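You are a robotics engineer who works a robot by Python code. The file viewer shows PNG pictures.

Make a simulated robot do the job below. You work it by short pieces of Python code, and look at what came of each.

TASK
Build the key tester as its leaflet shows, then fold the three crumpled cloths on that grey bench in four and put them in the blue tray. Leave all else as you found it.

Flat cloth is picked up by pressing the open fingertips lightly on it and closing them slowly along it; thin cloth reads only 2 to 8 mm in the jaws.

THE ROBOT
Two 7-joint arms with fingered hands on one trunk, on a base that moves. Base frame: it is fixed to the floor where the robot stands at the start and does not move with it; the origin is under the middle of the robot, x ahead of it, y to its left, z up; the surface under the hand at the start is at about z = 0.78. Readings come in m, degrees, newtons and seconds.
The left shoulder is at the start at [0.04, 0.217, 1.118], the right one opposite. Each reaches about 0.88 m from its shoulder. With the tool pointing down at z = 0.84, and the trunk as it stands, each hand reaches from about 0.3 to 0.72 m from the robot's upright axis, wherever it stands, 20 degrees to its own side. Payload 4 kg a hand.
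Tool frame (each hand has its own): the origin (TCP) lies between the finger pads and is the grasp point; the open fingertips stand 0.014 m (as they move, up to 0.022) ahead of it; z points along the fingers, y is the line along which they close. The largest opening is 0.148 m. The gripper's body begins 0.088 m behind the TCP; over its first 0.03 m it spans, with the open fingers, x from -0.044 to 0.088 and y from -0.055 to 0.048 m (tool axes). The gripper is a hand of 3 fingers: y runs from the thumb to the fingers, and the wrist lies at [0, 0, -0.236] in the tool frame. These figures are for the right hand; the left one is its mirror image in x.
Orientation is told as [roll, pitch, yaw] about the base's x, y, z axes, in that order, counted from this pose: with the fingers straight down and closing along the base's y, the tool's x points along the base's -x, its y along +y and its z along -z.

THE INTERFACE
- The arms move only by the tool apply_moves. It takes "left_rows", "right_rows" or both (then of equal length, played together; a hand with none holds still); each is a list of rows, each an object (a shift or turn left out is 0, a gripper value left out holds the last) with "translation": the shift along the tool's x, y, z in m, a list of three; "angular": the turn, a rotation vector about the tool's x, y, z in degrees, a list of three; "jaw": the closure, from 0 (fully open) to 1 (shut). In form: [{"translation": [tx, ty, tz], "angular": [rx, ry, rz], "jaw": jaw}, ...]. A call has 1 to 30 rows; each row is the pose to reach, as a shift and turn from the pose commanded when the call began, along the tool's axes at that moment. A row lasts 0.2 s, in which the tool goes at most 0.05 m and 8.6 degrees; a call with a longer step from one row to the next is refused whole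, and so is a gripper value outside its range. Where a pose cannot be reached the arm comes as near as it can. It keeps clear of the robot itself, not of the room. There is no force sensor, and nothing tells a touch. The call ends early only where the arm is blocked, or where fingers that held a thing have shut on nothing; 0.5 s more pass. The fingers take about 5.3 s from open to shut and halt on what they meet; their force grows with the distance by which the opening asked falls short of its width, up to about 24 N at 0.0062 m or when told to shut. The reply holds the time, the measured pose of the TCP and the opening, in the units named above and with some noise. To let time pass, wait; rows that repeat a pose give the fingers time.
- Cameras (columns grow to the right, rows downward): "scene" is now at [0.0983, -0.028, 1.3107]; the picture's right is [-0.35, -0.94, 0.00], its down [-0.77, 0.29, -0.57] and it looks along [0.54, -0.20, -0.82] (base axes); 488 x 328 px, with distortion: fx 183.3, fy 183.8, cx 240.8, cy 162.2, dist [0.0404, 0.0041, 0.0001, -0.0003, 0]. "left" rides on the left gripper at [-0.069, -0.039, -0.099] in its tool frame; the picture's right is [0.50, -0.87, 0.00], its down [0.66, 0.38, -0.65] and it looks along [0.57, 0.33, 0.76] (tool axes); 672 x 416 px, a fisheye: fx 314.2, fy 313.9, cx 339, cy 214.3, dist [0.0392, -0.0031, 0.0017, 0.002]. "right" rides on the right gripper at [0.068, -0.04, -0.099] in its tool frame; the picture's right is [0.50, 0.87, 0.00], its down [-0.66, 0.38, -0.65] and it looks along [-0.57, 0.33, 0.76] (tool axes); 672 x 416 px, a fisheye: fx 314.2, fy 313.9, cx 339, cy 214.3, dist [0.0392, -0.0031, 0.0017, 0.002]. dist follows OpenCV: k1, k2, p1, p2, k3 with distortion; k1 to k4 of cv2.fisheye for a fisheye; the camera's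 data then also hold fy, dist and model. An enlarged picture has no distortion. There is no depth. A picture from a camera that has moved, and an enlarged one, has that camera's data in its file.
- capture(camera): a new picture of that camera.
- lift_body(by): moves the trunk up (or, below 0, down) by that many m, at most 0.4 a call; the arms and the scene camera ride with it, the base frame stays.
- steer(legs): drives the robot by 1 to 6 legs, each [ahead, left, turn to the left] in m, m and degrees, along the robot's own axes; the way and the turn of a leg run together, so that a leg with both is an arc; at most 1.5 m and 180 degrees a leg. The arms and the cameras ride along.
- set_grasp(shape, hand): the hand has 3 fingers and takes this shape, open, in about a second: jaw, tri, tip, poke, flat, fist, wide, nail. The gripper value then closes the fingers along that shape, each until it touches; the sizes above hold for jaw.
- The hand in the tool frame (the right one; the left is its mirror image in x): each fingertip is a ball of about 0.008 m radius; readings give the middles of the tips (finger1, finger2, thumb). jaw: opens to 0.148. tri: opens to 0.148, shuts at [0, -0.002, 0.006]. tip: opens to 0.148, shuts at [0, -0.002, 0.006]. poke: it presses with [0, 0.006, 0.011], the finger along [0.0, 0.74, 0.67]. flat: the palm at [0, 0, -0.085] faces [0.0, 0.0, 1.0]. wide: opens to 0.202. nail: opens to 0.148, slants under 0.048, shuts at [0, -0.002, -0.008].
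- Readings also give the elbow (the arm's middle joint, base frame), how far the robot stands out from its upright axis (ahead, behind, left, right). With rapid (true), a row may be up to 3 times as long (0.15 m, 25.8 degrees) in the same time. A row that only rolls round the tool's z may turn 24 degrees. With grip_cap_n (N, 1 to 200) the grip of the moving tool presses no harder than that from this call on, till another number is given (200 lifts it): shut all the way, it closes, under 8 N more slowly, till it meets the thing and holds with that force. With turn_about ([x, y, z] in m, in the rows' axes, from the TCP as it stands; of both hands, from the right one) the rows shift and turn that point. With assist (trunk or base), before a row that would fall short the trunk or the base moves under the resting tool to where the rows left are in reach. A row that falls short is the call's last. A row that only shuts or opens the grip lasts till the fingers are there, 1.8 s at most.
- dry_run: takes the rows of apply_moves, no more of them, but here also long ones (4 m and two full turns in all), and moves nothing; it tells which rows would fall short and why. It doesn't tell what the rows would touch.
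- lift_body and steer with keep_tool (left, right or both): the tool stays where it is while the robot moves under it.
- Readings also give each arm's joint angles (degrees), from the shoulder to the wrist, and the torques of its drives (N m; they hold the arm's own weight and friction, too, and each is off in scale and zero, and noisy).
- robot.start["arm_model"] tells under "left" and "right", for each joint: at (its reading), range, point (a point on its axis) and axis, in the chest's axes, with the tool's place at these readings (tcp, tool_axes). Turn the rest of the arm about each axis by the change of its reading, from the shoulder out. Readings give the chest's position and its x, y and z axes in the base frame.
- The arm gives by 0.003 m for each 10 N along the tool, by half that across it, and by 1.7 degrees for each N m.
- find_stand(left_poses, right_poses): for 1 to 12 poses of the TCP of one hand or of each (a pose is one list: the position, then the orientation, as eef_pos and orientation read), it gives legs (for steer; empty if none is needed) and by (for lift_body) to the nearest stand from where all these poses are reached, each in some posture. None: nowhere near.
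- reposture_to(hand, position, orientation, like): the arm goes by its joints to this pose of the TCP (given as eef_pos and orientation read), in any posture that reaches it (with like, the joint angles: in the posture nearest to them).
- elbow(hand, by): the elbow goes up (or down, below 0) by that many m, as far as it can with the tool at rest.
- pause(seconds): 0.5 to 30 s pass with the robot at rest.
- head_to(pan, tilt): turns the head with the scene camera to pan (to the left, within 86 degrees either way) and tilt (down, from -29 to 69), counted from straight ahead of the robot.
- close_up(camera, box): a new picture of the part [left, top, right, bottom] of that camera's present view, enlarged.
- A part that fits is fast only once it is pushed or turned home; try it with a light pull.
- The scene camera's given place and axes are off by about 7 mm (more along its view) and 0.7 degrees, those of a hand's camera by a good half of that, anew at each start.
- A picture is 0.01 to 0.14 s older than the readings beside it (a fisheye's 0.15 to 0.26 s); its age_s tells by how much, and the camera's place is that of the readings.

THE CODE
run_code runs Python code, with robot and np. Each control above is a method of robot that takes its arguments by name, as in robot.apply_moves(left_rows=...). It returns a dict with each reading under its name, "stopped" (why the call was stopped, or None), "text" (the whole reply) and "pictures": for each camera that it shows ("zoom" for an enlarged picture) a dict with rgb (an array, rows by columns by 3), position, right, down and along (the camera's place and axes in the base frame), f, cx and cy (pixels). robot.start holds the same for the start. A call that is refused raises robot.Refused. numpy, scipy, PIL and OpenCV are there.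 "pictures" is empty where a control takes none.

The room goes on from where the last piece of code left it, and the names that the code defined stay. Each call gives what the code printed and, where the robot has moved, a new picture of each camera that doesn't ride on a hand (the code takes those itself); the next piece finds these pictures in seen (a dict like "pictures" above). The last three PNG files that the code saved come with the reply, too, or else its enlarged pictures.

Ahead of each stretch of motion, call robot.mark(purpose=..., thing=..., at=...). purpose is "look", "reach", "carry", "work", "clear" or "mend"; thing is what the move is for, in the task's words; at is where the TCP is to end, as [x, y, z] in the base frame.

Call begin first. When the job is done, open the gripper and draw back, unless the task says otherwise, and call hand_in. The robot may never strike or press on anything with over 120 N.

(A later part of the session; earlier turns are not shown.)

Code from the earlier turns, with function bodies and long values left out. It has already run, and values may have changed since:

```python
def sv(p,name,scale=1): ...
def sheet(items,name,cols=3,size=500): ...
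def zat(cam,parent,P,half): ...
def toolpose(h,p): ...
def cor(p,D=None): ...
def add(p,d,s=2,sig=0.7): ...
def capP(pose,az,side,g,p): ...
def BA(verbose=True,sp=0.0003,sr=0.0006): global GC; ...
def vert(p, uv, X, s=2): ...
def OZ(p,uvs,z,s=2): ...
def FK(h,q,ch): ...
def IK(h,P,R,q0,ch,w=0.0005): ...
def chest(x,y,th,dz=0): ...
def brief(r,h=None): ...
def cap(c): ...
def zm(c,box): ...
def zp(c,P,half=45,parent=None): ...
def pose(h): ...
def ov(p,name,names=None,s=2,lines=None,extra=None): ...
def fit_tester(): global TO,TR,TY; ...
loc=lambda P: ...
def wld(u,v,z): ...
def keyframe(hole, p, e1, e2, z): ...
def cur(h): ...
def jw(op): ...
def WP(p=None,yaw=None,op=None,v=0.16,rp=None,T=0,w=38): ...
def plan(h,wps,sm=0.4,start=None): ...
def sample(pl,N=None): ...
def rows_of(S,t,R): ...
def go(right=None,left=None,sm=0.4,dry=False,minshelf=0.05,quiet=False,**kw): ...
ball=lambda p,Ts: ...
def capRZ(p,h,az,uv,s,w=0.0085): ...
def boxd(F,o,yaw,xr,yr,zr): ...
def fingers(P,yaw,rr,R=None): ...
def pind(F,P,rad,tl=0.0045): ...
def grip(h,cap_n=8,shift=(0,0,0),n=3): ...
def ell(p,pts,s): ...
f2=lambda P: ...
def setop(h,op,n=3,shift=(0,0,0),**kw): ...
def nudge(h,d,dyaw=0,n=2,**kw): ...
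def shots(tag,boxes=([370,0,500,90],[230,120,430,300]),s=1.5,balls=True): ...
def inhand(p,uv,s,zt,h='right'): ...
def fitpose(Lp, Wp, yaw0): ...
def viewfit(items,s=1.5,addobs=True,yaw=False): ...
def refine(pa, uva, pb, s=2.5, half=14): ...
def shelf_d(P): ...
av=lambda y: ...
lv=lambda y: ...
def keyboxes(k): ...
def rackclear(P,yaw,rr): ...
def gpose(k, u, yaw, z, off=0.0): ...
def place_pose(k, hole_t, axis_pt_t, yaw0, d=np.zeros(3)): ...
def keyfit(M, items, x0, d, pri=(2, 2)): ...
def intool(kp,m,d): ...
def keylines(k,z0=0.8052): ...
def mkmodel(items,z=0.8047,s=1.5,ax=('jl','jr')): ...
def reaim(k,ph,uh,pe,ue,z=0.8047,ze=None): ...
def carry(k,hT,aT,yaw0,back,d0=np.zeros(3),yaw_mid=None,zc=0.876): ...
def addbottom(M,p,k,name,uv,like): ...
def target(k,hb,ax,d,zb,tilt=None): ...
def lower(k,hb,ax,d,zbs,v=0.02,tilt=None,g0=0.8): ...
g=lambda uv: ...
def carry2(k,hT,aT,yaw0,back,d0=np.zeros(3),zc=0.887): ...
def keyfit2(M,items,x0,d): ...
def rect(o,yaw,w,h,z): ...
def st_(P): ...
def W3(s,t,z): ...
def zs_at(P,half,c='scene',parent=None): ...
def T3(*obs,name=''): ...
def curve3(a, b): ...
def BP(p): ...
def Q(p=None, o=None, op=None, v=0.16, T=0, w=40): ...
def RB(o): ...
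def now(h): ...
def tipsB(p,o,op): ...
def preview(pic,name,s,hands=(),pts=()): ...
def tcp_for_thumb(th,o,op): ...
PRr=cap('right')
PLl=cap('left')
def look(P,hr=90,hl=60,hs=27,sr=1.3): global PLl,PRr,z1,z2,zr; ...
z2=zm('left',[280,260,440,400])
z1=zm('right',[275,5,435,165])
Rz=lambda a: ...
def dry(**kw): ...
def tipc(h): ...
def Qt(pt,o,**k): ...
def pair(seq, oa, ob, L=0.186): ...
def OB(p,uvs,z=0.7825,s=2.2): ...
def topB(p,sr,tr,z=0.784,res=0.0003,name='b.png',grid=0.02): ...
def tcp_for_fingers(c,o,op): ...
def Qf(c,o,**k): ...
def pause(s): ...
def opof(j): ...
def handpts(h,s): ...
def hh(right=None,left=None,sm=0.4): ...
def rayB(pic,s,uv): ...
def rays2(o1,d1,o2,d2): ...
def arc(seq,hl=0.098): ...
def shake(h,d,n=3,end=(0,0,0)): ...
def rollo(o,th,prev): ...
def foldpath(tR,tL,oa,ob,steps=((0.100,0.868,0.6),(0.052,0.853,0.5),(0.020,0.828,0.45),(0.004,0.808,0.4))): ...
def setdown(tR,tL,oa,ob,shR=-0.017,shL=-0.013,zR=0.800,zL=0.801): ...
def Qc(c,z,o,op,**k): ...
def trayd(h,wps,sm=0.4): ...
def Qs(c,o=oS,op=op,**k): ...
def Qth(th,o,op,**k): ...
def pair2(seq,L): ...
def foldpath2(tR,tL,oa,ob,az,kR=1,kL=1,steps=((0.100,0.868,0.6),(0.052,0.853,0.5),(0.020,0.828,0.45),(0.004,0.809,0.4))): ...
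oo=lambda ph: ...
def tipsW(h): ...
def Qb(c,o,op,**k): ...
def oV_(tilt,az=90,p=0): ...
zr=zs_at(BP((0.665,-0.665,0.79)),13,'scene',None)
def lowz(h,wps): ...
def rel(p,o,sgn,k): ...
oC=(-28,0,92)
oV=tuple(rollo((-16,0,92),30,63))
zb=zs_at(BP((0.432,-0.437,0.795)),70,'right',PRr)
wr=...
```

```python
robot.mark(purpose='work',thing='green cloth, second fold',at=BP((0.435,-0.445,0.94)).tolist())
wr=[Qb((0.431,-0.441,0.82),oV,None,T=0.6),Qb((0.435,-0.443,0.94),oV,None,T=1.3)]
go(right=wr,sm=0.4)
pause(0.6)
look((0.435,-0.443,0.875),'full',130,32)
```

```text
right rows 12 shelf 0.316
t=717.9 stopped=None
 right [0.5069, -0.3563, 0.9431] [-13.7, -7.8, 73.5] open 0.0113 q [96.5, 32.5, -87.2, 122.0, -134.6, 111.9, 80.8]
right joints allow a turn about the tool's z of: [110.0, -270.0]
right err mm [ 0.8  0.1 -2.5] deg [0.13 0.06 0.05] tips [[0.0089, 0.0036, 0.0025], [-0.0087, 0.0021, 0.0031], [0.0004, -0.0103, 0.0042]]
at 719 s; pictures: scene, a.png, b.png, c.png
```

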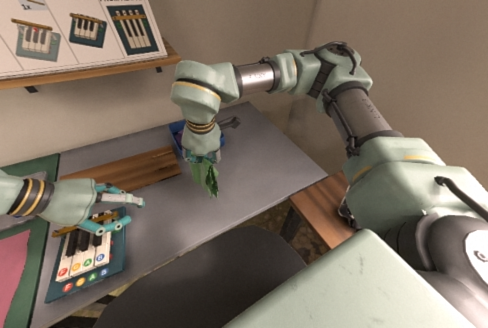

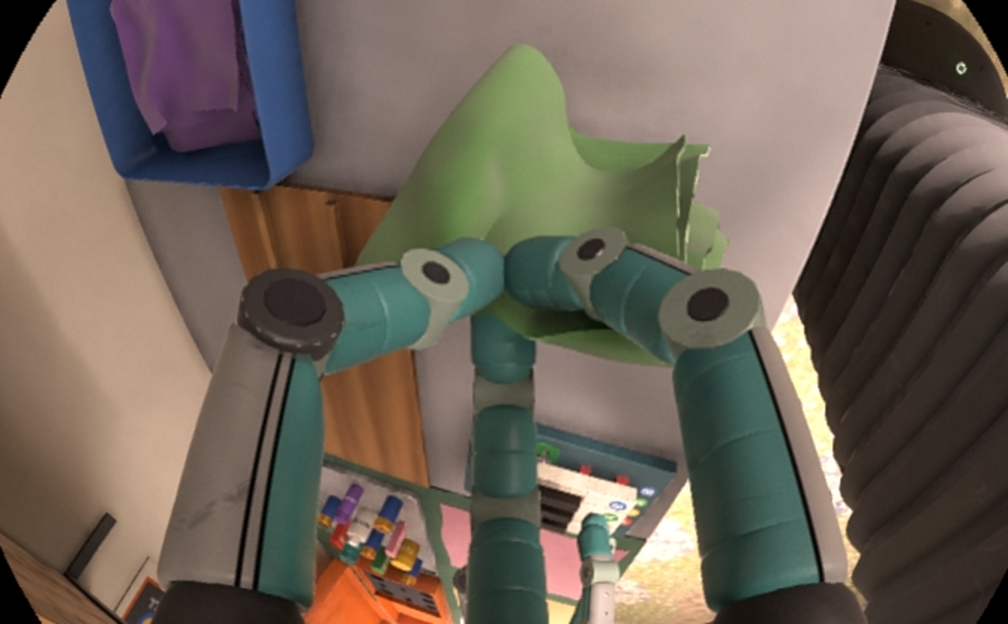

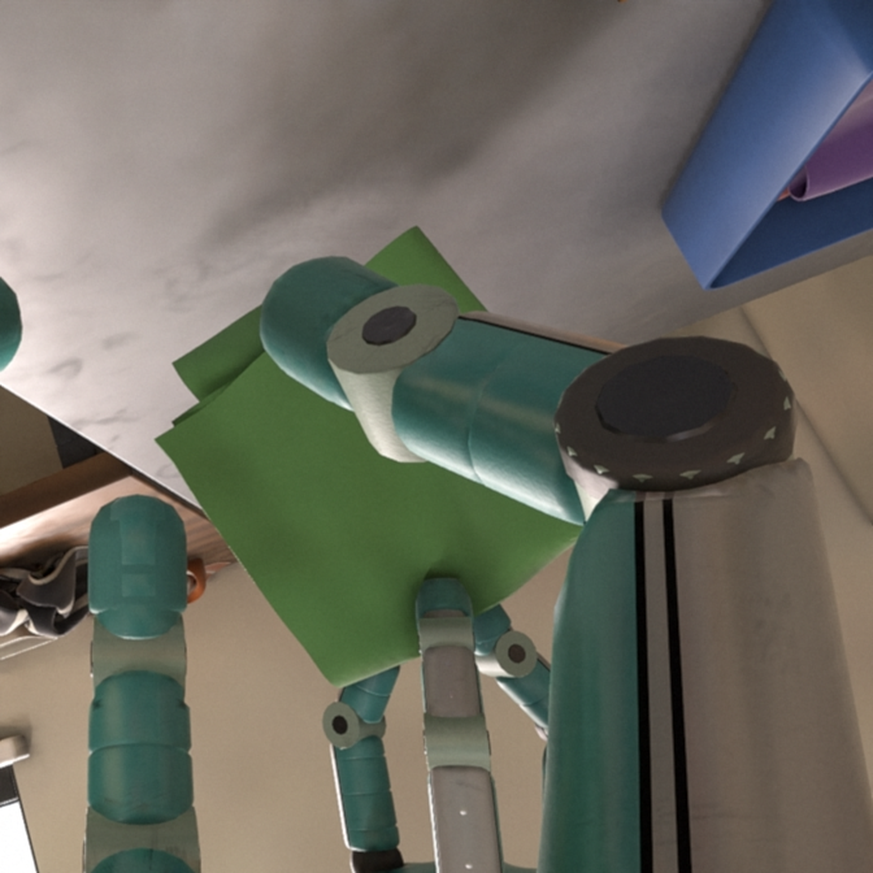

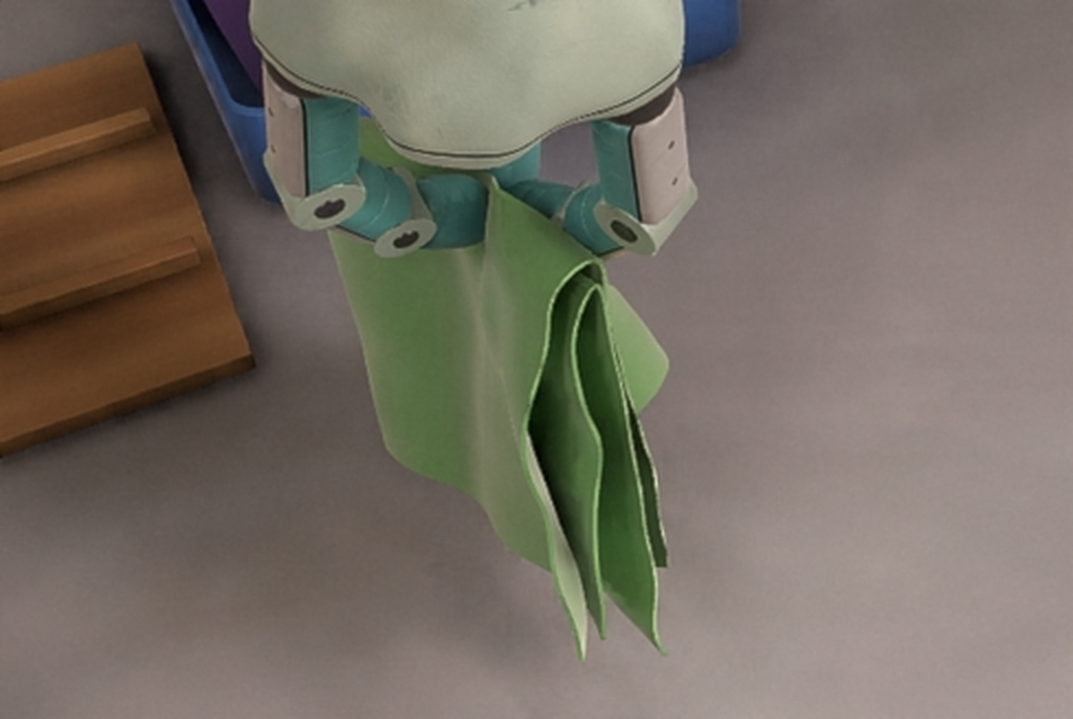

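```python
T3((z2,1.3,(155,440)),(zr,2.2,(583,659)),name='left outer')
T3((z2,1.3,(172,424)),(zr,2.2,(603,638)),name='left inner')
T3((z2,1.3,(173,364)),(zr,2.2,(665,655)),(z1,1.5,(709,148)),name='right inner')
T3((zr,2.2,(666,566)),(z1,1.5,(683,137)),name='right outer')
T3((z2,1.3,(415,227)),(zr,2.2,(388,452)),name='far bottom')
T3((z2,1.3,(333,685)),(zr,2.2,(592,262)),name='near top')
T3((zr,2.2,(668,365)),(z1,1.5,(523,44)),name='flute')
print(np.round(tipsW('right'),4))
za=zs_at(BP((0.435,-0.46,0.86)),140,'right',PRr); sv(za,'a.png',1.5)
```

```text
left outer [ 0.3597 -0.4233  0.8458] err mm [0.5 0.5]
left inner [ 0.3668 -0.4311  0.8396] err mm [0.5 0.5]
right inner [ 0.3729 -0.4492  0.8078] err mm [0.5 0.8 0.5]
right outer [ 0.3883 -0.4575  0.8253] err mm [0.1 0.1]
far bottom [ 0.4747 -0.4022  0.8157] err mm [2.8 2.8]
near top [ 0.3896 -0.4518  0.9554] err mm [0.8 0.8]
flute [ 0.4643 -0.4884  0.8145] err mm [1.5 1.5]
[[ 0.4279 -0.4493  0.9386]
 [ 0.4373 -0.4345  0.9408]
 [ 0.444  -0.4483  0.9414]]
at 719 s; pictures: a.png
```

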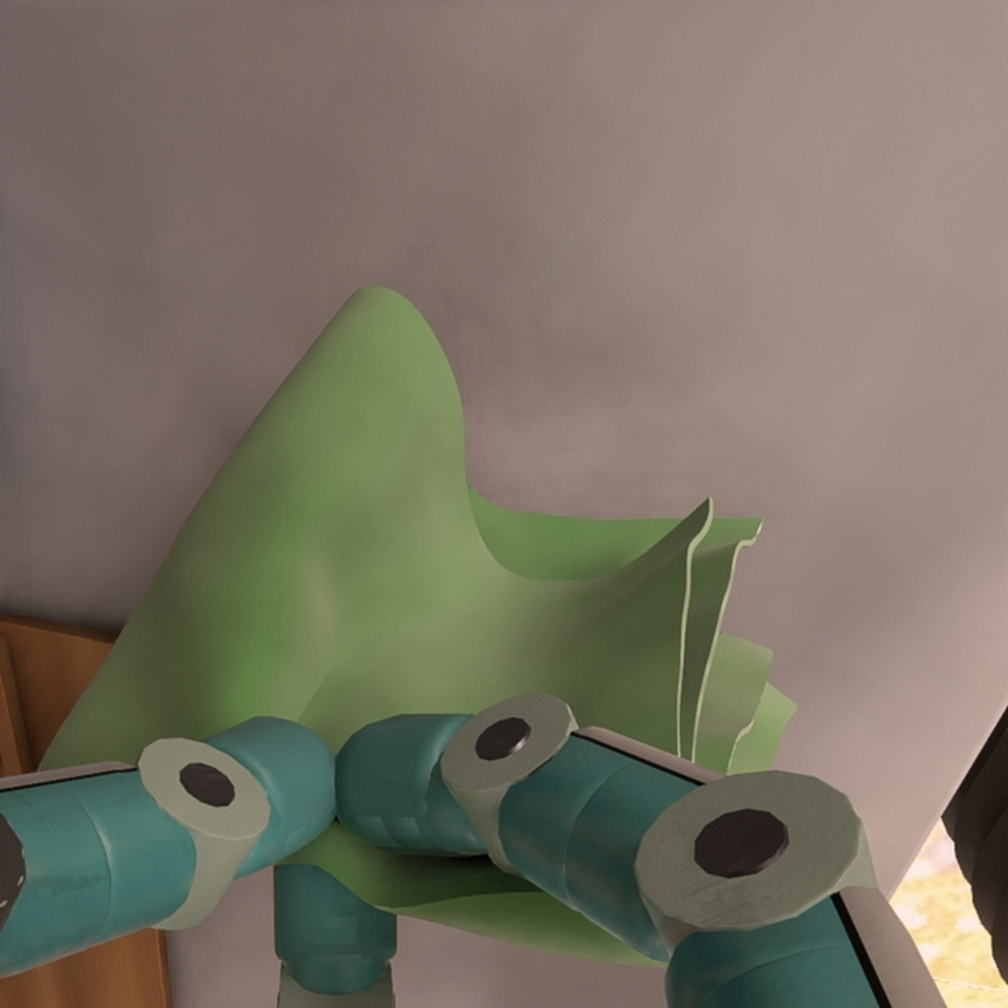

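```python
oD=oV_(-27,83); print(np.round(oD,1))
S0=0.697
wr=[Qb((0.54,-0.56,0.975),oV_(-21,88),None,v=0.17),Qb((0.655,-0.655,0.968),oD,None,v=0.16),Qb((S0,-0.655,0.948),oD,None,T=0.6)]
drag=[Qb((S0,t,z),oD,None,v=0.09) for t,z in((-0.597,0.931),(-0.537,0.903),(-0.487,0.874),(-0.458,0.856),(-0.446,0.840))]
rel_=[Qb((S0,-0.440,0.838),oD,0.03,T=1.0),Qb((S0-0.004,-0.436,0.88),oD,0.034,T=0.6)]
wl=[Qt((0.47,-0.27,0.935),(0,45,110),op=0.044,T=2.0)]
print(dry(right=wr+drag+rel_,left=wl)); print(trayd('right',wr+drag+rel_)); print(hh(wr+drag+rel_,wl).min())
go(right=wr+drag+rel_,dry=True);
```

```text
[-23.8 -13.1  55.8]
every row is in reach
[191 181 170 162 156 150 141 134 134 137 136 130 123 114 105  95  86  79  74  73  75  68  61  54  46  31  20  17  14  12  10  11  17  29  39  42]
136
right rows 36 shelf 0.096
every row is in reach
right fingertips at the last pose, as now bent (base frame): [[0.753, -0.309, 0.878], [0.759, -0.294, 0.882], [0.767, -0.307, 0.884]]
at 719 s; pictures: scene
```

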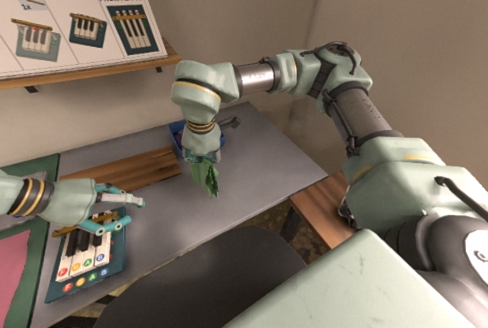

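```python
robot.mark(purpose='carry',thing='green cloth into the blue tray',at=BP((S0,-0.446,0.84)).tolist())
go(right=wr+drag[:4],sm=0.4)
look((0.70,-0.50,0.83),'full','full',30)
```

```text
right rows 27 shelf 0.096
t=724.8 stopped=None
 right [0.7652, -0.3236, 0.8596] [-23.7, -12.9, 66.0] open 0.0113 q [85.1, 16.2, -89.1, 62.4, -141.5, 85.6, 63.0]
right joints allow a turn about the tool's z of: [120.0, -240.0]
right err mm [-0.2 -0.2 -1.6] deg [ 0.06  0.18 -0.26] tips [[0.0089, 0.0036, 0.0025], [-0.0087, 0.0021, 0.0031], [0.0004, -0.0103, 0.0042]]
at 725 s; pictures: scene, a.png, b.png, c.png
```

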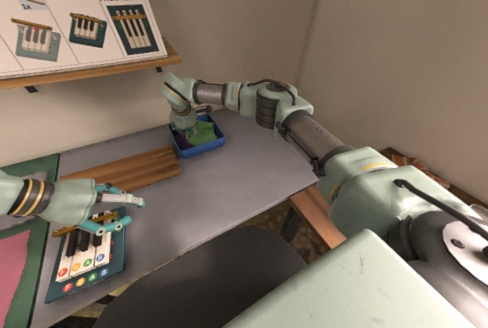

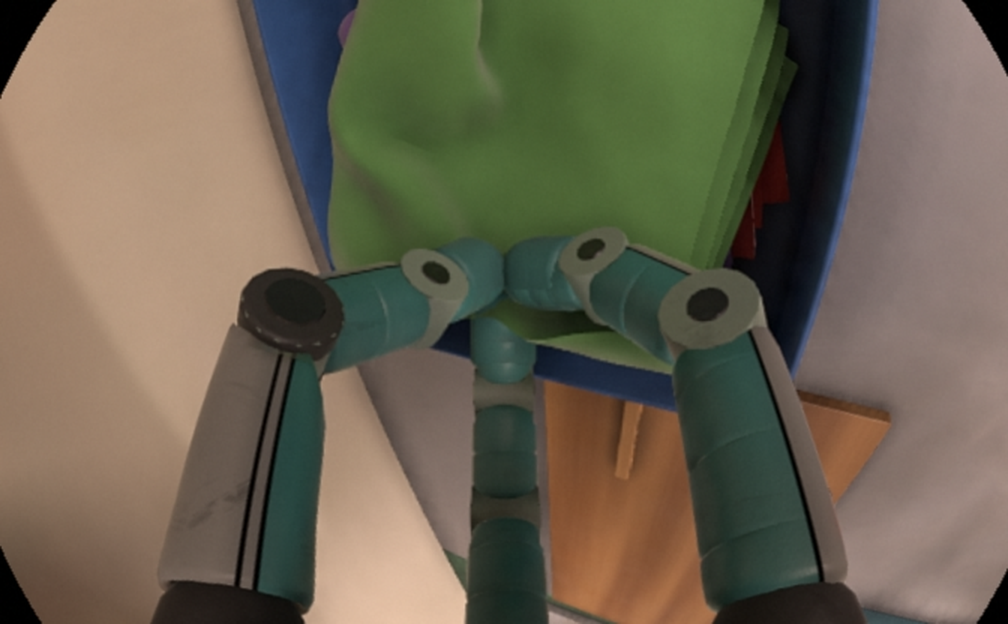

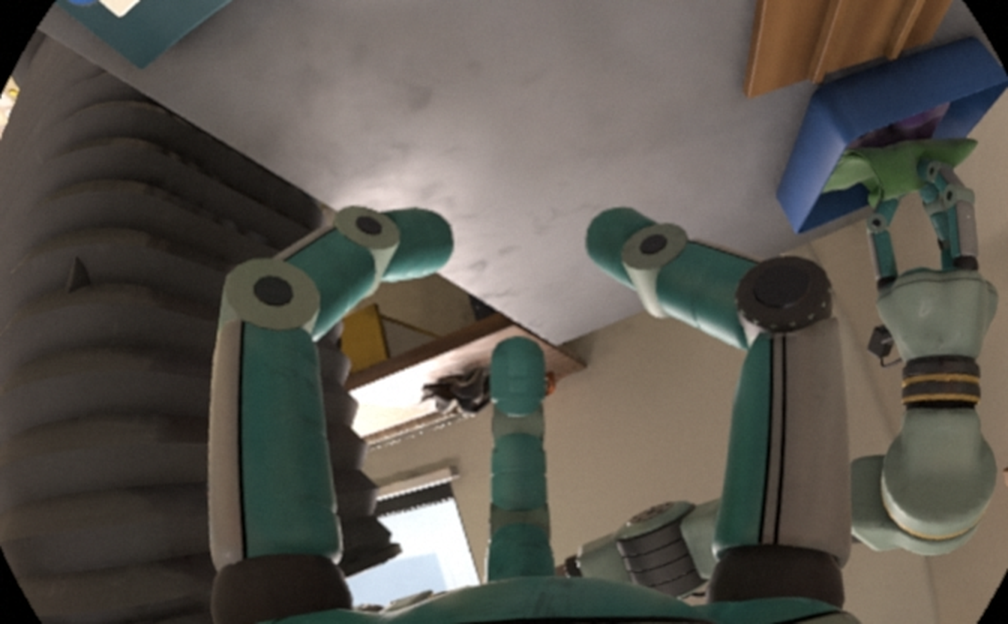

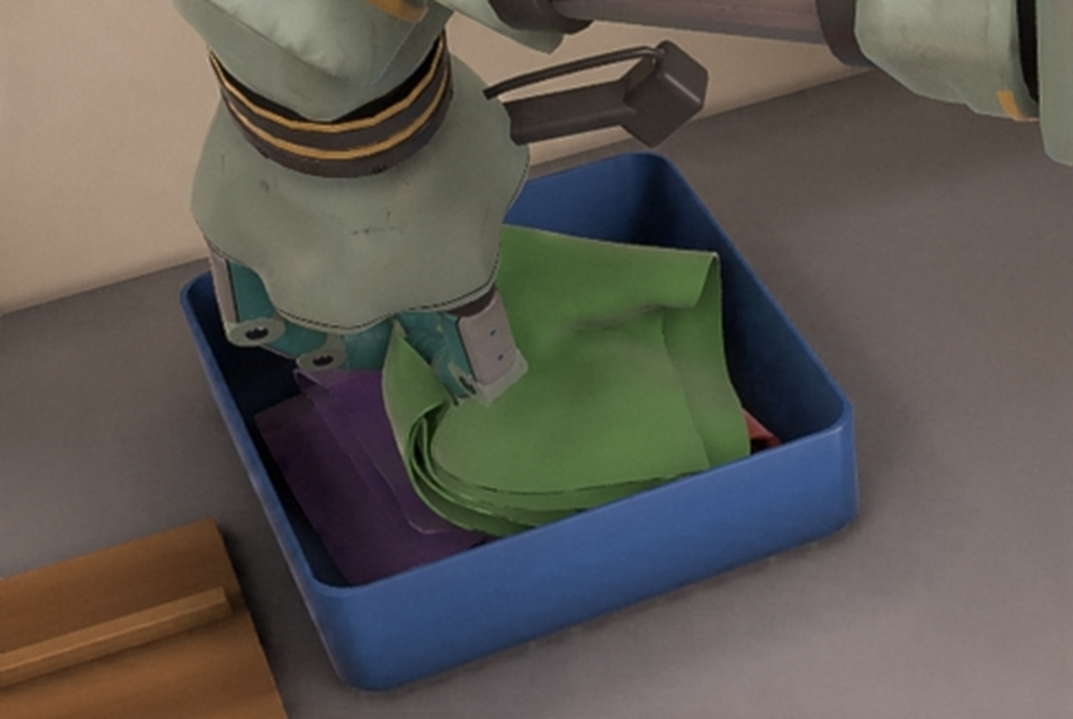

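```python
zfull=zr
look((0.72,-0.53,0.825),0,0,14)
za=zs_at(BP((0.73,-0.53,0.825)),120,'right',PRr); sv(za,'a.png',1.5)
zb=zs_at(BP((0.70,-0.48,0.83)),70,'left',PLl); sv(zb,'b.png',1.5)
```

```text
at 725 s; pictures: c.png, a.png, b.png
```

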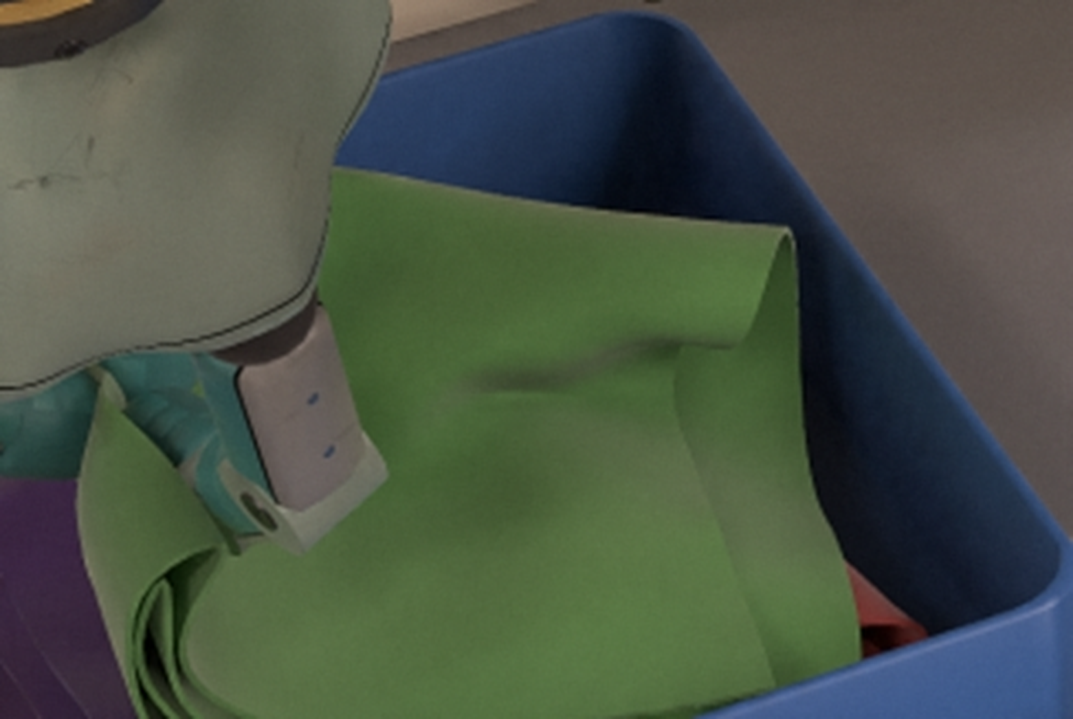

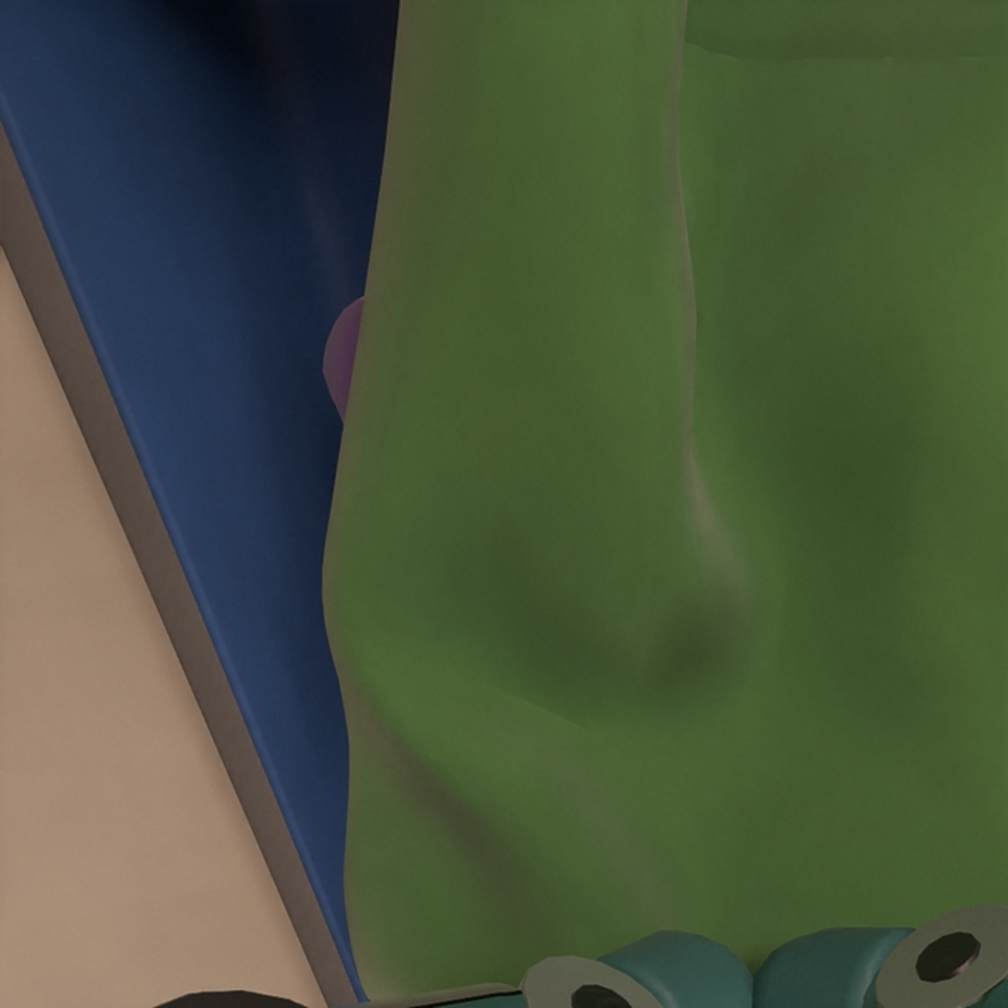

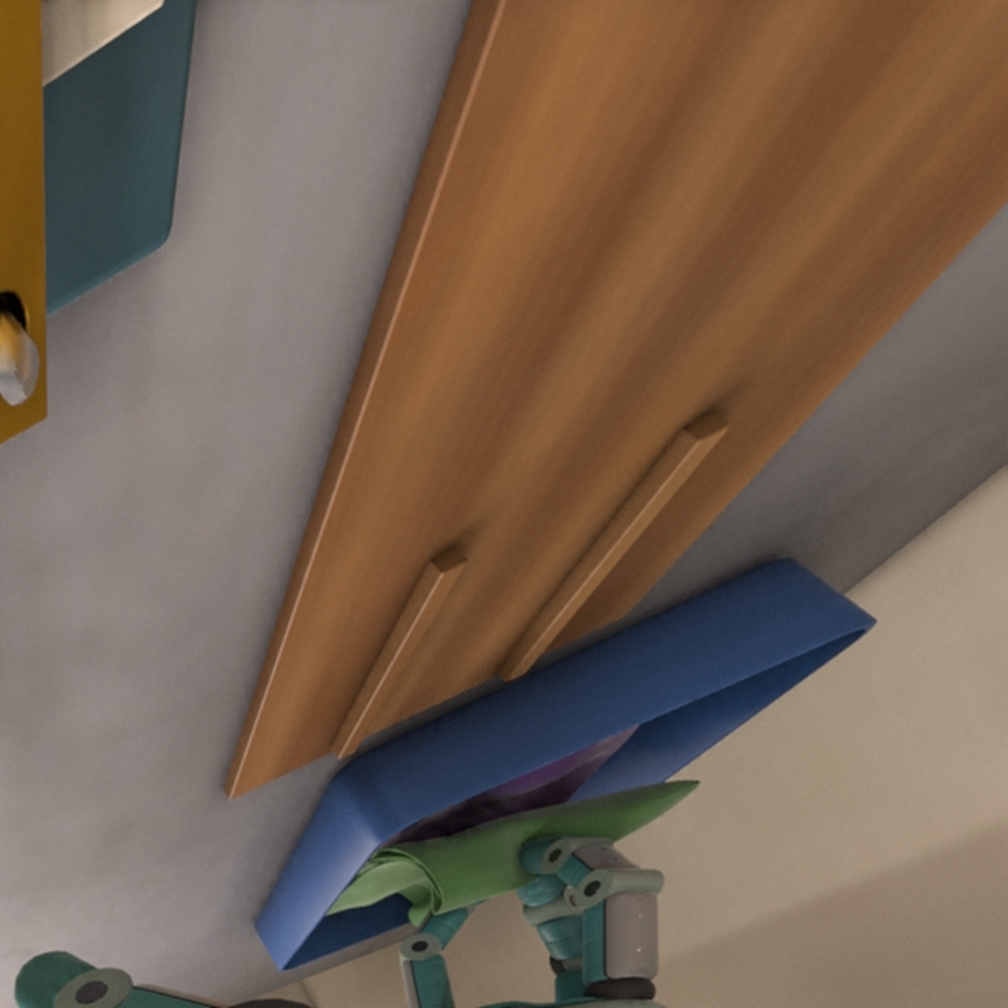

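```python
w=[Qb((S0,-0.446,0.837),oD,None,T=0.5),Qb((S0,-0.439,0.837),oD,0.03,T=1.2),Qb((S0,-0.428,0.850),oD,0.032,T=0.5),Qb((S0-0.01,-0.428,0.885),oD,0.036,T=0.5),Qb((0.64,-0.47,0.905),oV_(-32,90),0.05,T=0.9)]
print(dry(right=w),trayd('right',w))
robot.mark(purpose='clear',thing='green cloth',at=BP((0.687,-0.428,0.885)).tolist())
go(right=w[:4],sm=0.3)
look((0.70,-0.50,0.83),'full',0,30)
```

```text
every row is in reach [35 29 21 16 14 13 11  9  7  7  8 14 25 39 48 48 48 48 50 51]
right rows 15 shelf 0.101
t=728.2 stopped=None
 right [0.7502, -0.2955, 0.8906] [-23.7, -12.9, 66.0] open 0.0335 q [88.4, 13.9, -89.7, 64.4, -141.3, 89.8, 64.6]
right joints allow a turn about the tool's z of: [120.0, -250.0]
right err mm [0.1 0.1 0.5] deg [ 0.07  0.12 -0.21] tips [[0.0228, 0.0134, 0.0059], [-0.0216, 0.0125, 0.0063], [-0.0002, -0.0246, 0.0069]]
at 728 s; pictures: scene, a.png, c.png
```

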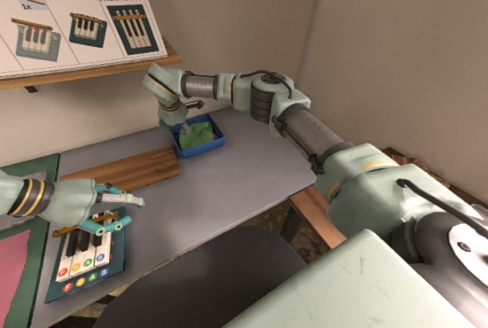

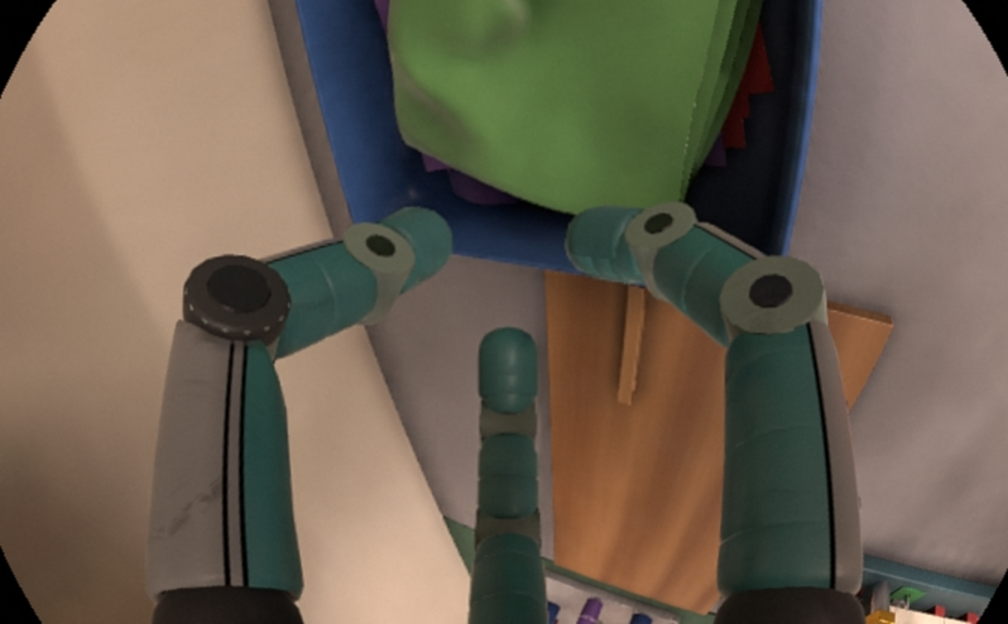

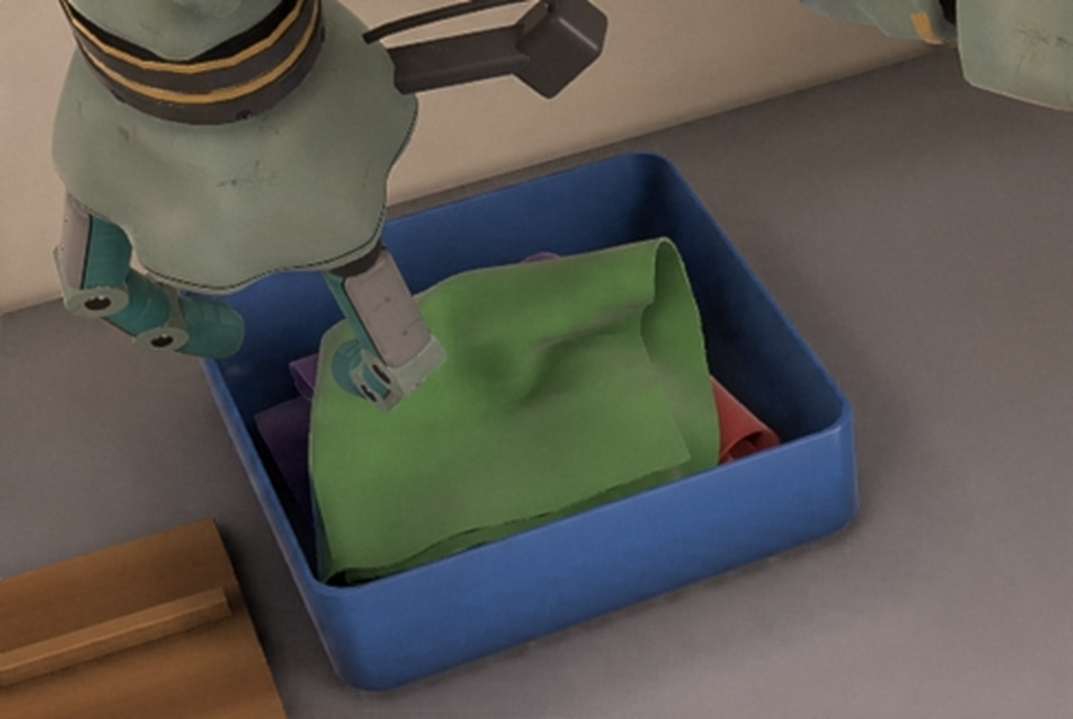

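```python
oS=(-39,0,96)
w=[Qc((0.695,-0.495),0.885,oS,0.06,T=1.2)]
print(dry(right=w),trayd('right',w))
robot.mark(purpose='reach',thing='green cloth, far fold',at=BP((0.745,-0.50,0.84)).tolist())
go(right=w,sm=0.3)
print(np.round(tipsW('right'),4))
look((0.71,-0.50,0.825),'full',0,24)
zb=zs_at(BP((0.71,-0.51,0.825)),150,'right',PRr); sv(zb,'b.png',1.5)
```

```text
every row is in reach [47 48 50 54 59 66 71 70]
right rows 8 shelf 0.106
t=730.1 stopped=None
 right [0.7831, -0.3571, 0.9011] [-39.1, -0.2, 106.6] open 0.0578 q [88.0, 28.5, -92.3, 77.3, -140.2, 69.4, 33.3]
right joints allow a turn about the tool's z of: [160.0, -230.0]
right err mm [ 0.  -0.1 -0.2] deg [-0.25 -0.2   0.13] tips [[0.0311, 0.0188, 0.0062], [-0.0331, 0.0197, 0.0069], [0.0008, -0.038, 0.0053]]
[[ 0.6988 -0.5259  0.8844]
 [ 0.6917 -0.4621  0.8835]
 [ 0.7387 -0.4913  0.9212]]
at 730 s; pictures: scene, a.png, c.png, b.png
```

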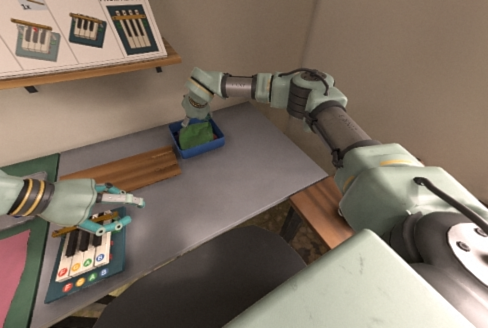

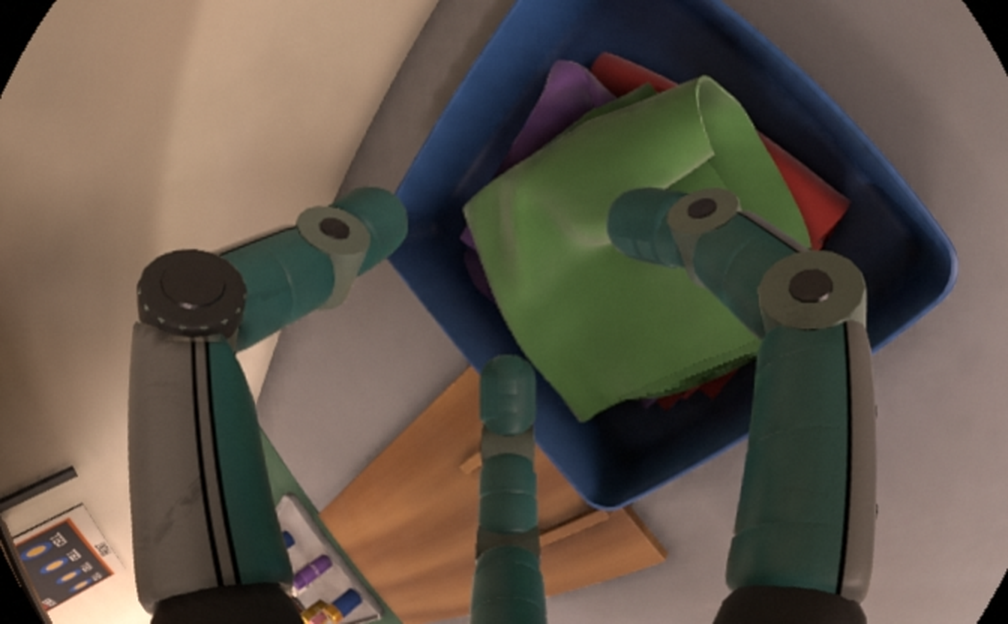

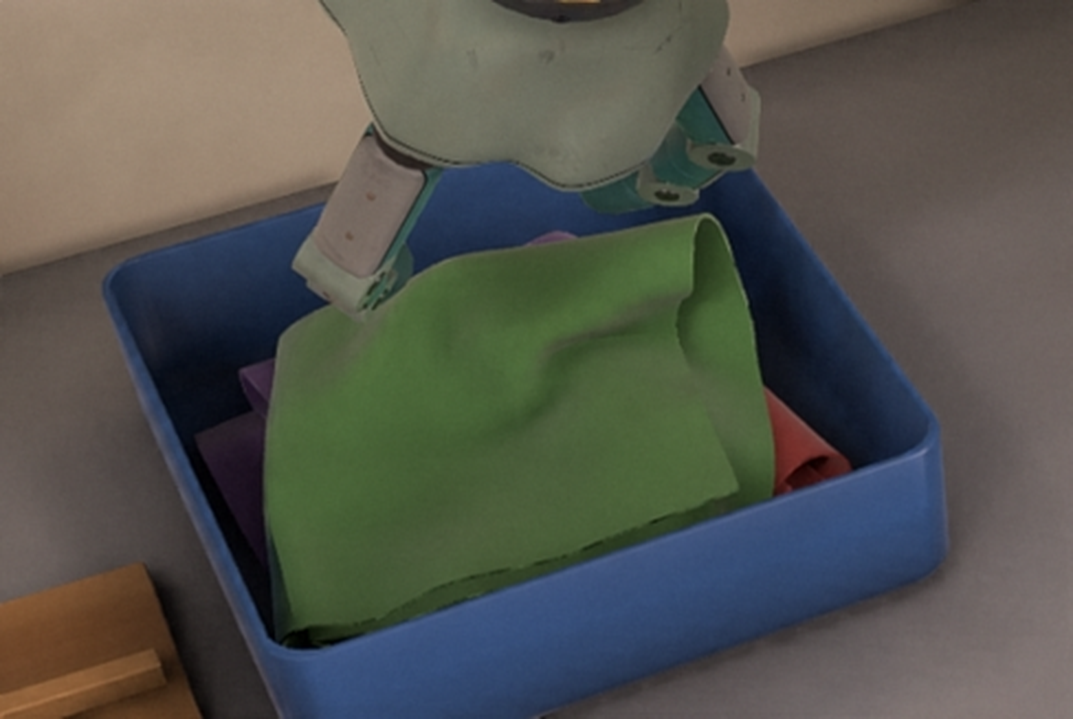

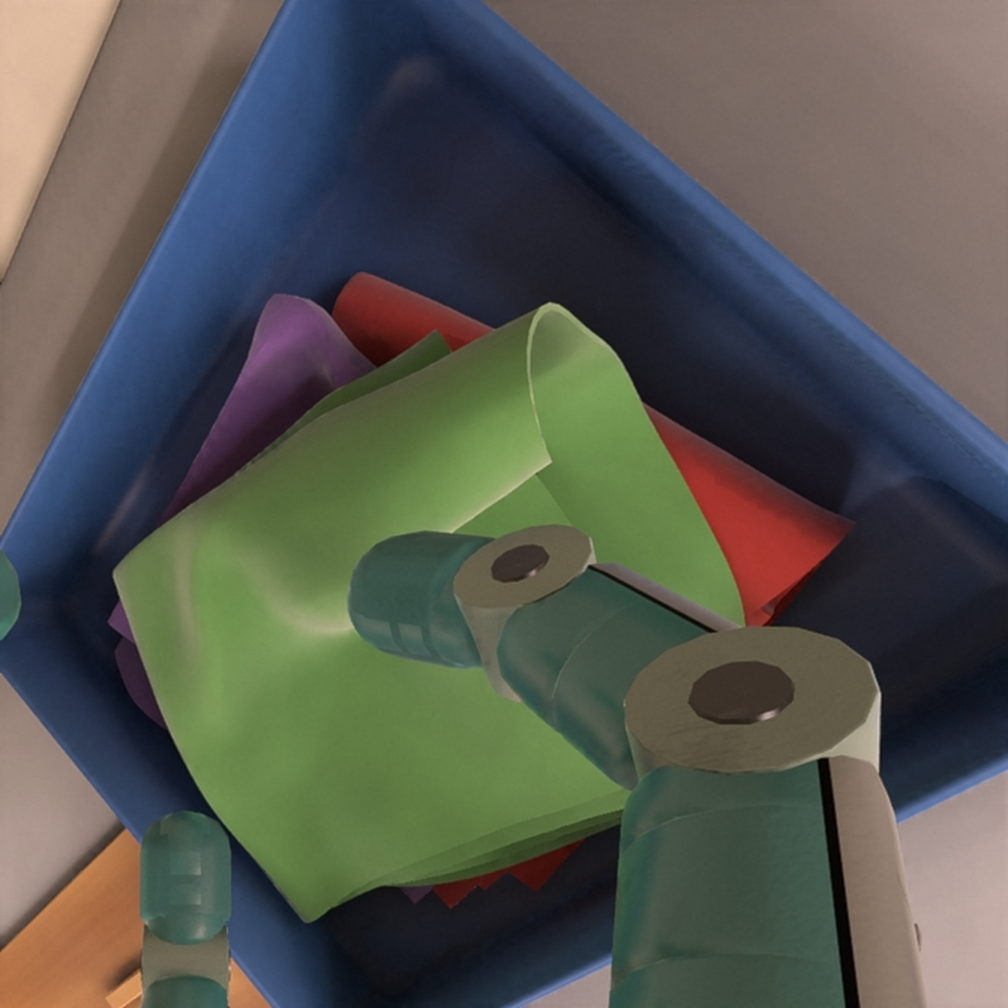

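```python
T3((zb,1.5,(551,305)),(zr,2.2,(706,215)),name='tube top')
T3((zb,1.5,(549,462)),(zr,2.2,(692,289)),name='pleat tip')
T3((zb,1.5,(115,570)),(zr,2.2,(281,335)),name='far-left')
T3((zb,1.5,(310,920)),(zr,2.2,(288,635)),name='near-left')
T3((zb,1.5,(275,295)),(zr,2.2,(555,232)),name='purple far-right')
print('2nd layer edge'); curve3((zb,1.5,[(585,325),(615,355),(640,400),(675,470),(715,540),(738,590)]),(zr,2.2,[(706,215),(725,235),(740,275),(752,330),(760,380),(772,430),(775,490)]))
print('top edge'); curve3((zb,1.5,[(533,340),(530,380),(538,425),(540,478),(555,500),(572,525)]),(zr,2.2,[(706,215),(695,235),(692,289),(678,305),(677,335),(690,370),(715,430),(737,488)]))
print('far silhouette'); curve3((zb,1.5,[(480,335),(400,378),(320,420),(250,465),(170,520)]),(zr,2.2,[(700,215),(620,230),(530,245),(450,260),(400,285),(330,310),(281,335)]))
print(OB(zb,[(438,331)],0.815,1.5),OB(zr,[(737,488)],0.82,2.2))
```

```text
tube top [ 0.7241 -0.5634  0.8446] err mm [2.8 2.8]
pleat tip [ 0.7058 -0.5486  0.8355] err mm [0.9 0.9]
far-left [ 0.7803 -0.4425  0.8063] err mm [0.6 0.6]
near-left [ 0.6575 -0.4102  0.8004] err mm [2.6 2.6]
purple far-right [ 0.7855 -0.5306  0.8105] err mm [0.4 0.4]
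2nd layer edge
(585, 325) [[0.723, -0.568, 0.815]]
(615, 355) [[0.722, -0.569, 0.778]]
(640, 400) [[0.71, -0.567, 0.775], [0.711, -0.567, 0.769]]
(675, 470) [[0.692, -0.561, 0.789]]
(715, 540) [[0.675, -0.557, 0.803]]
(738, 590) [[0.665, -0.554, 0.812]]
top edge
(533, 340) [[0.747, -0.56, 0.746]]
(530, 380) [[0.716, -0.557, 0.85], [0.734, -0.554, 0.771]]
(538, 425) [[0.709, -0.553, 0.854], [0.721, -0.549, 0.787]]
(540, 478) [[0.704, -0.547, 0.837], [0.708, -0.544, 0.807]]
(555, 500) [[0.697, -0.548, 0.859], [0.703, -0.543, 0.808]]
(572, 525) [[0.692, -0.548, 0.866], [0.696, -0.542, 0.808]]
far silhouette
(480, 335) [[0.73, -0.556, 0.843]]
(400, 378) [[0.737, -0.542, 0.839]]
(320, 420) [[0.746, -0.525, 0.836]]
(250, 465) [[0.753, -0.506, 0.833]]
(170, 520) [[0.767, -0.476, 0.821]]
[[ 0.7458 -0.55    0.815 ]] [[ 0.6371 -0.5317  0.82  ]]
at 730 s; pictures: none, as the robot has not moved
```

```python
oS2=(-39,0,80); op=0.042
w=[Qc((0.698,-0.517),0.856,oS2,op,T=0.8),Qc((0.707,-0.5185),0.840,oS2,op,T=0.4),Qc((0.724,-0.5215),0.827,oS2,op,T=0.6),Qc((0.739,-0.524),0.816,oS2,op,T=0.55),Qc((0.741,-0.524),0.810,oS2,op,T=0.35),Q(T=0.3),Qc((0.741,-0.524),0.835,oS2,op,T=0.45),Qc((0.715,-0.515),0.88,oS2,op,T=0.6)]
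print(dry(right=w),trayd('right',w))
```

```text
every row is in reach [67 62 54 47 40 34 29 25 23 20 19 17 16 14 14 14 15 17 22 33 45 55 59]
at 730 s; pictures: scene
```

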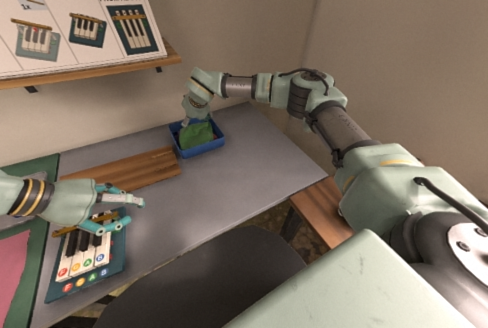

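```python
robot.mark(purpose='work',thing='green cloth, smooth the fold',at=BP((0.75,-0.525,0.825)).tolist())
go(right=w,sm=0.3)
look((0.71,-0.50,0.825),'full',0,24)
zb=zs_at(BP((0.71,-0.51,0.82)),150,'right',PRr); sv(zb,'b.png',1.5)
```

```text
right rows 22 shelf 0.105
t=735.1 stopped=None
 right [0.8039, -0.3759, 0.8939] [-38.8, 0.1, 90.7] open 0.0430 q [88.2, 23.6, -94.0, 69.9, -146.9, 77.3, 43.9]
right joints allow a turn about the tool's z of: [140.0, -240.0]
right err mm [ 0.3 -0.   0.6] deg [0.12 0.12 0.19] tips [[0.0246, 0.0137, 0.0063], [-0.0259, 0.0144, 0.0059], [0.0001, -0.031, 0.0063]]
at 735 s; pictures: scene, a.png, c.png, b.png
```

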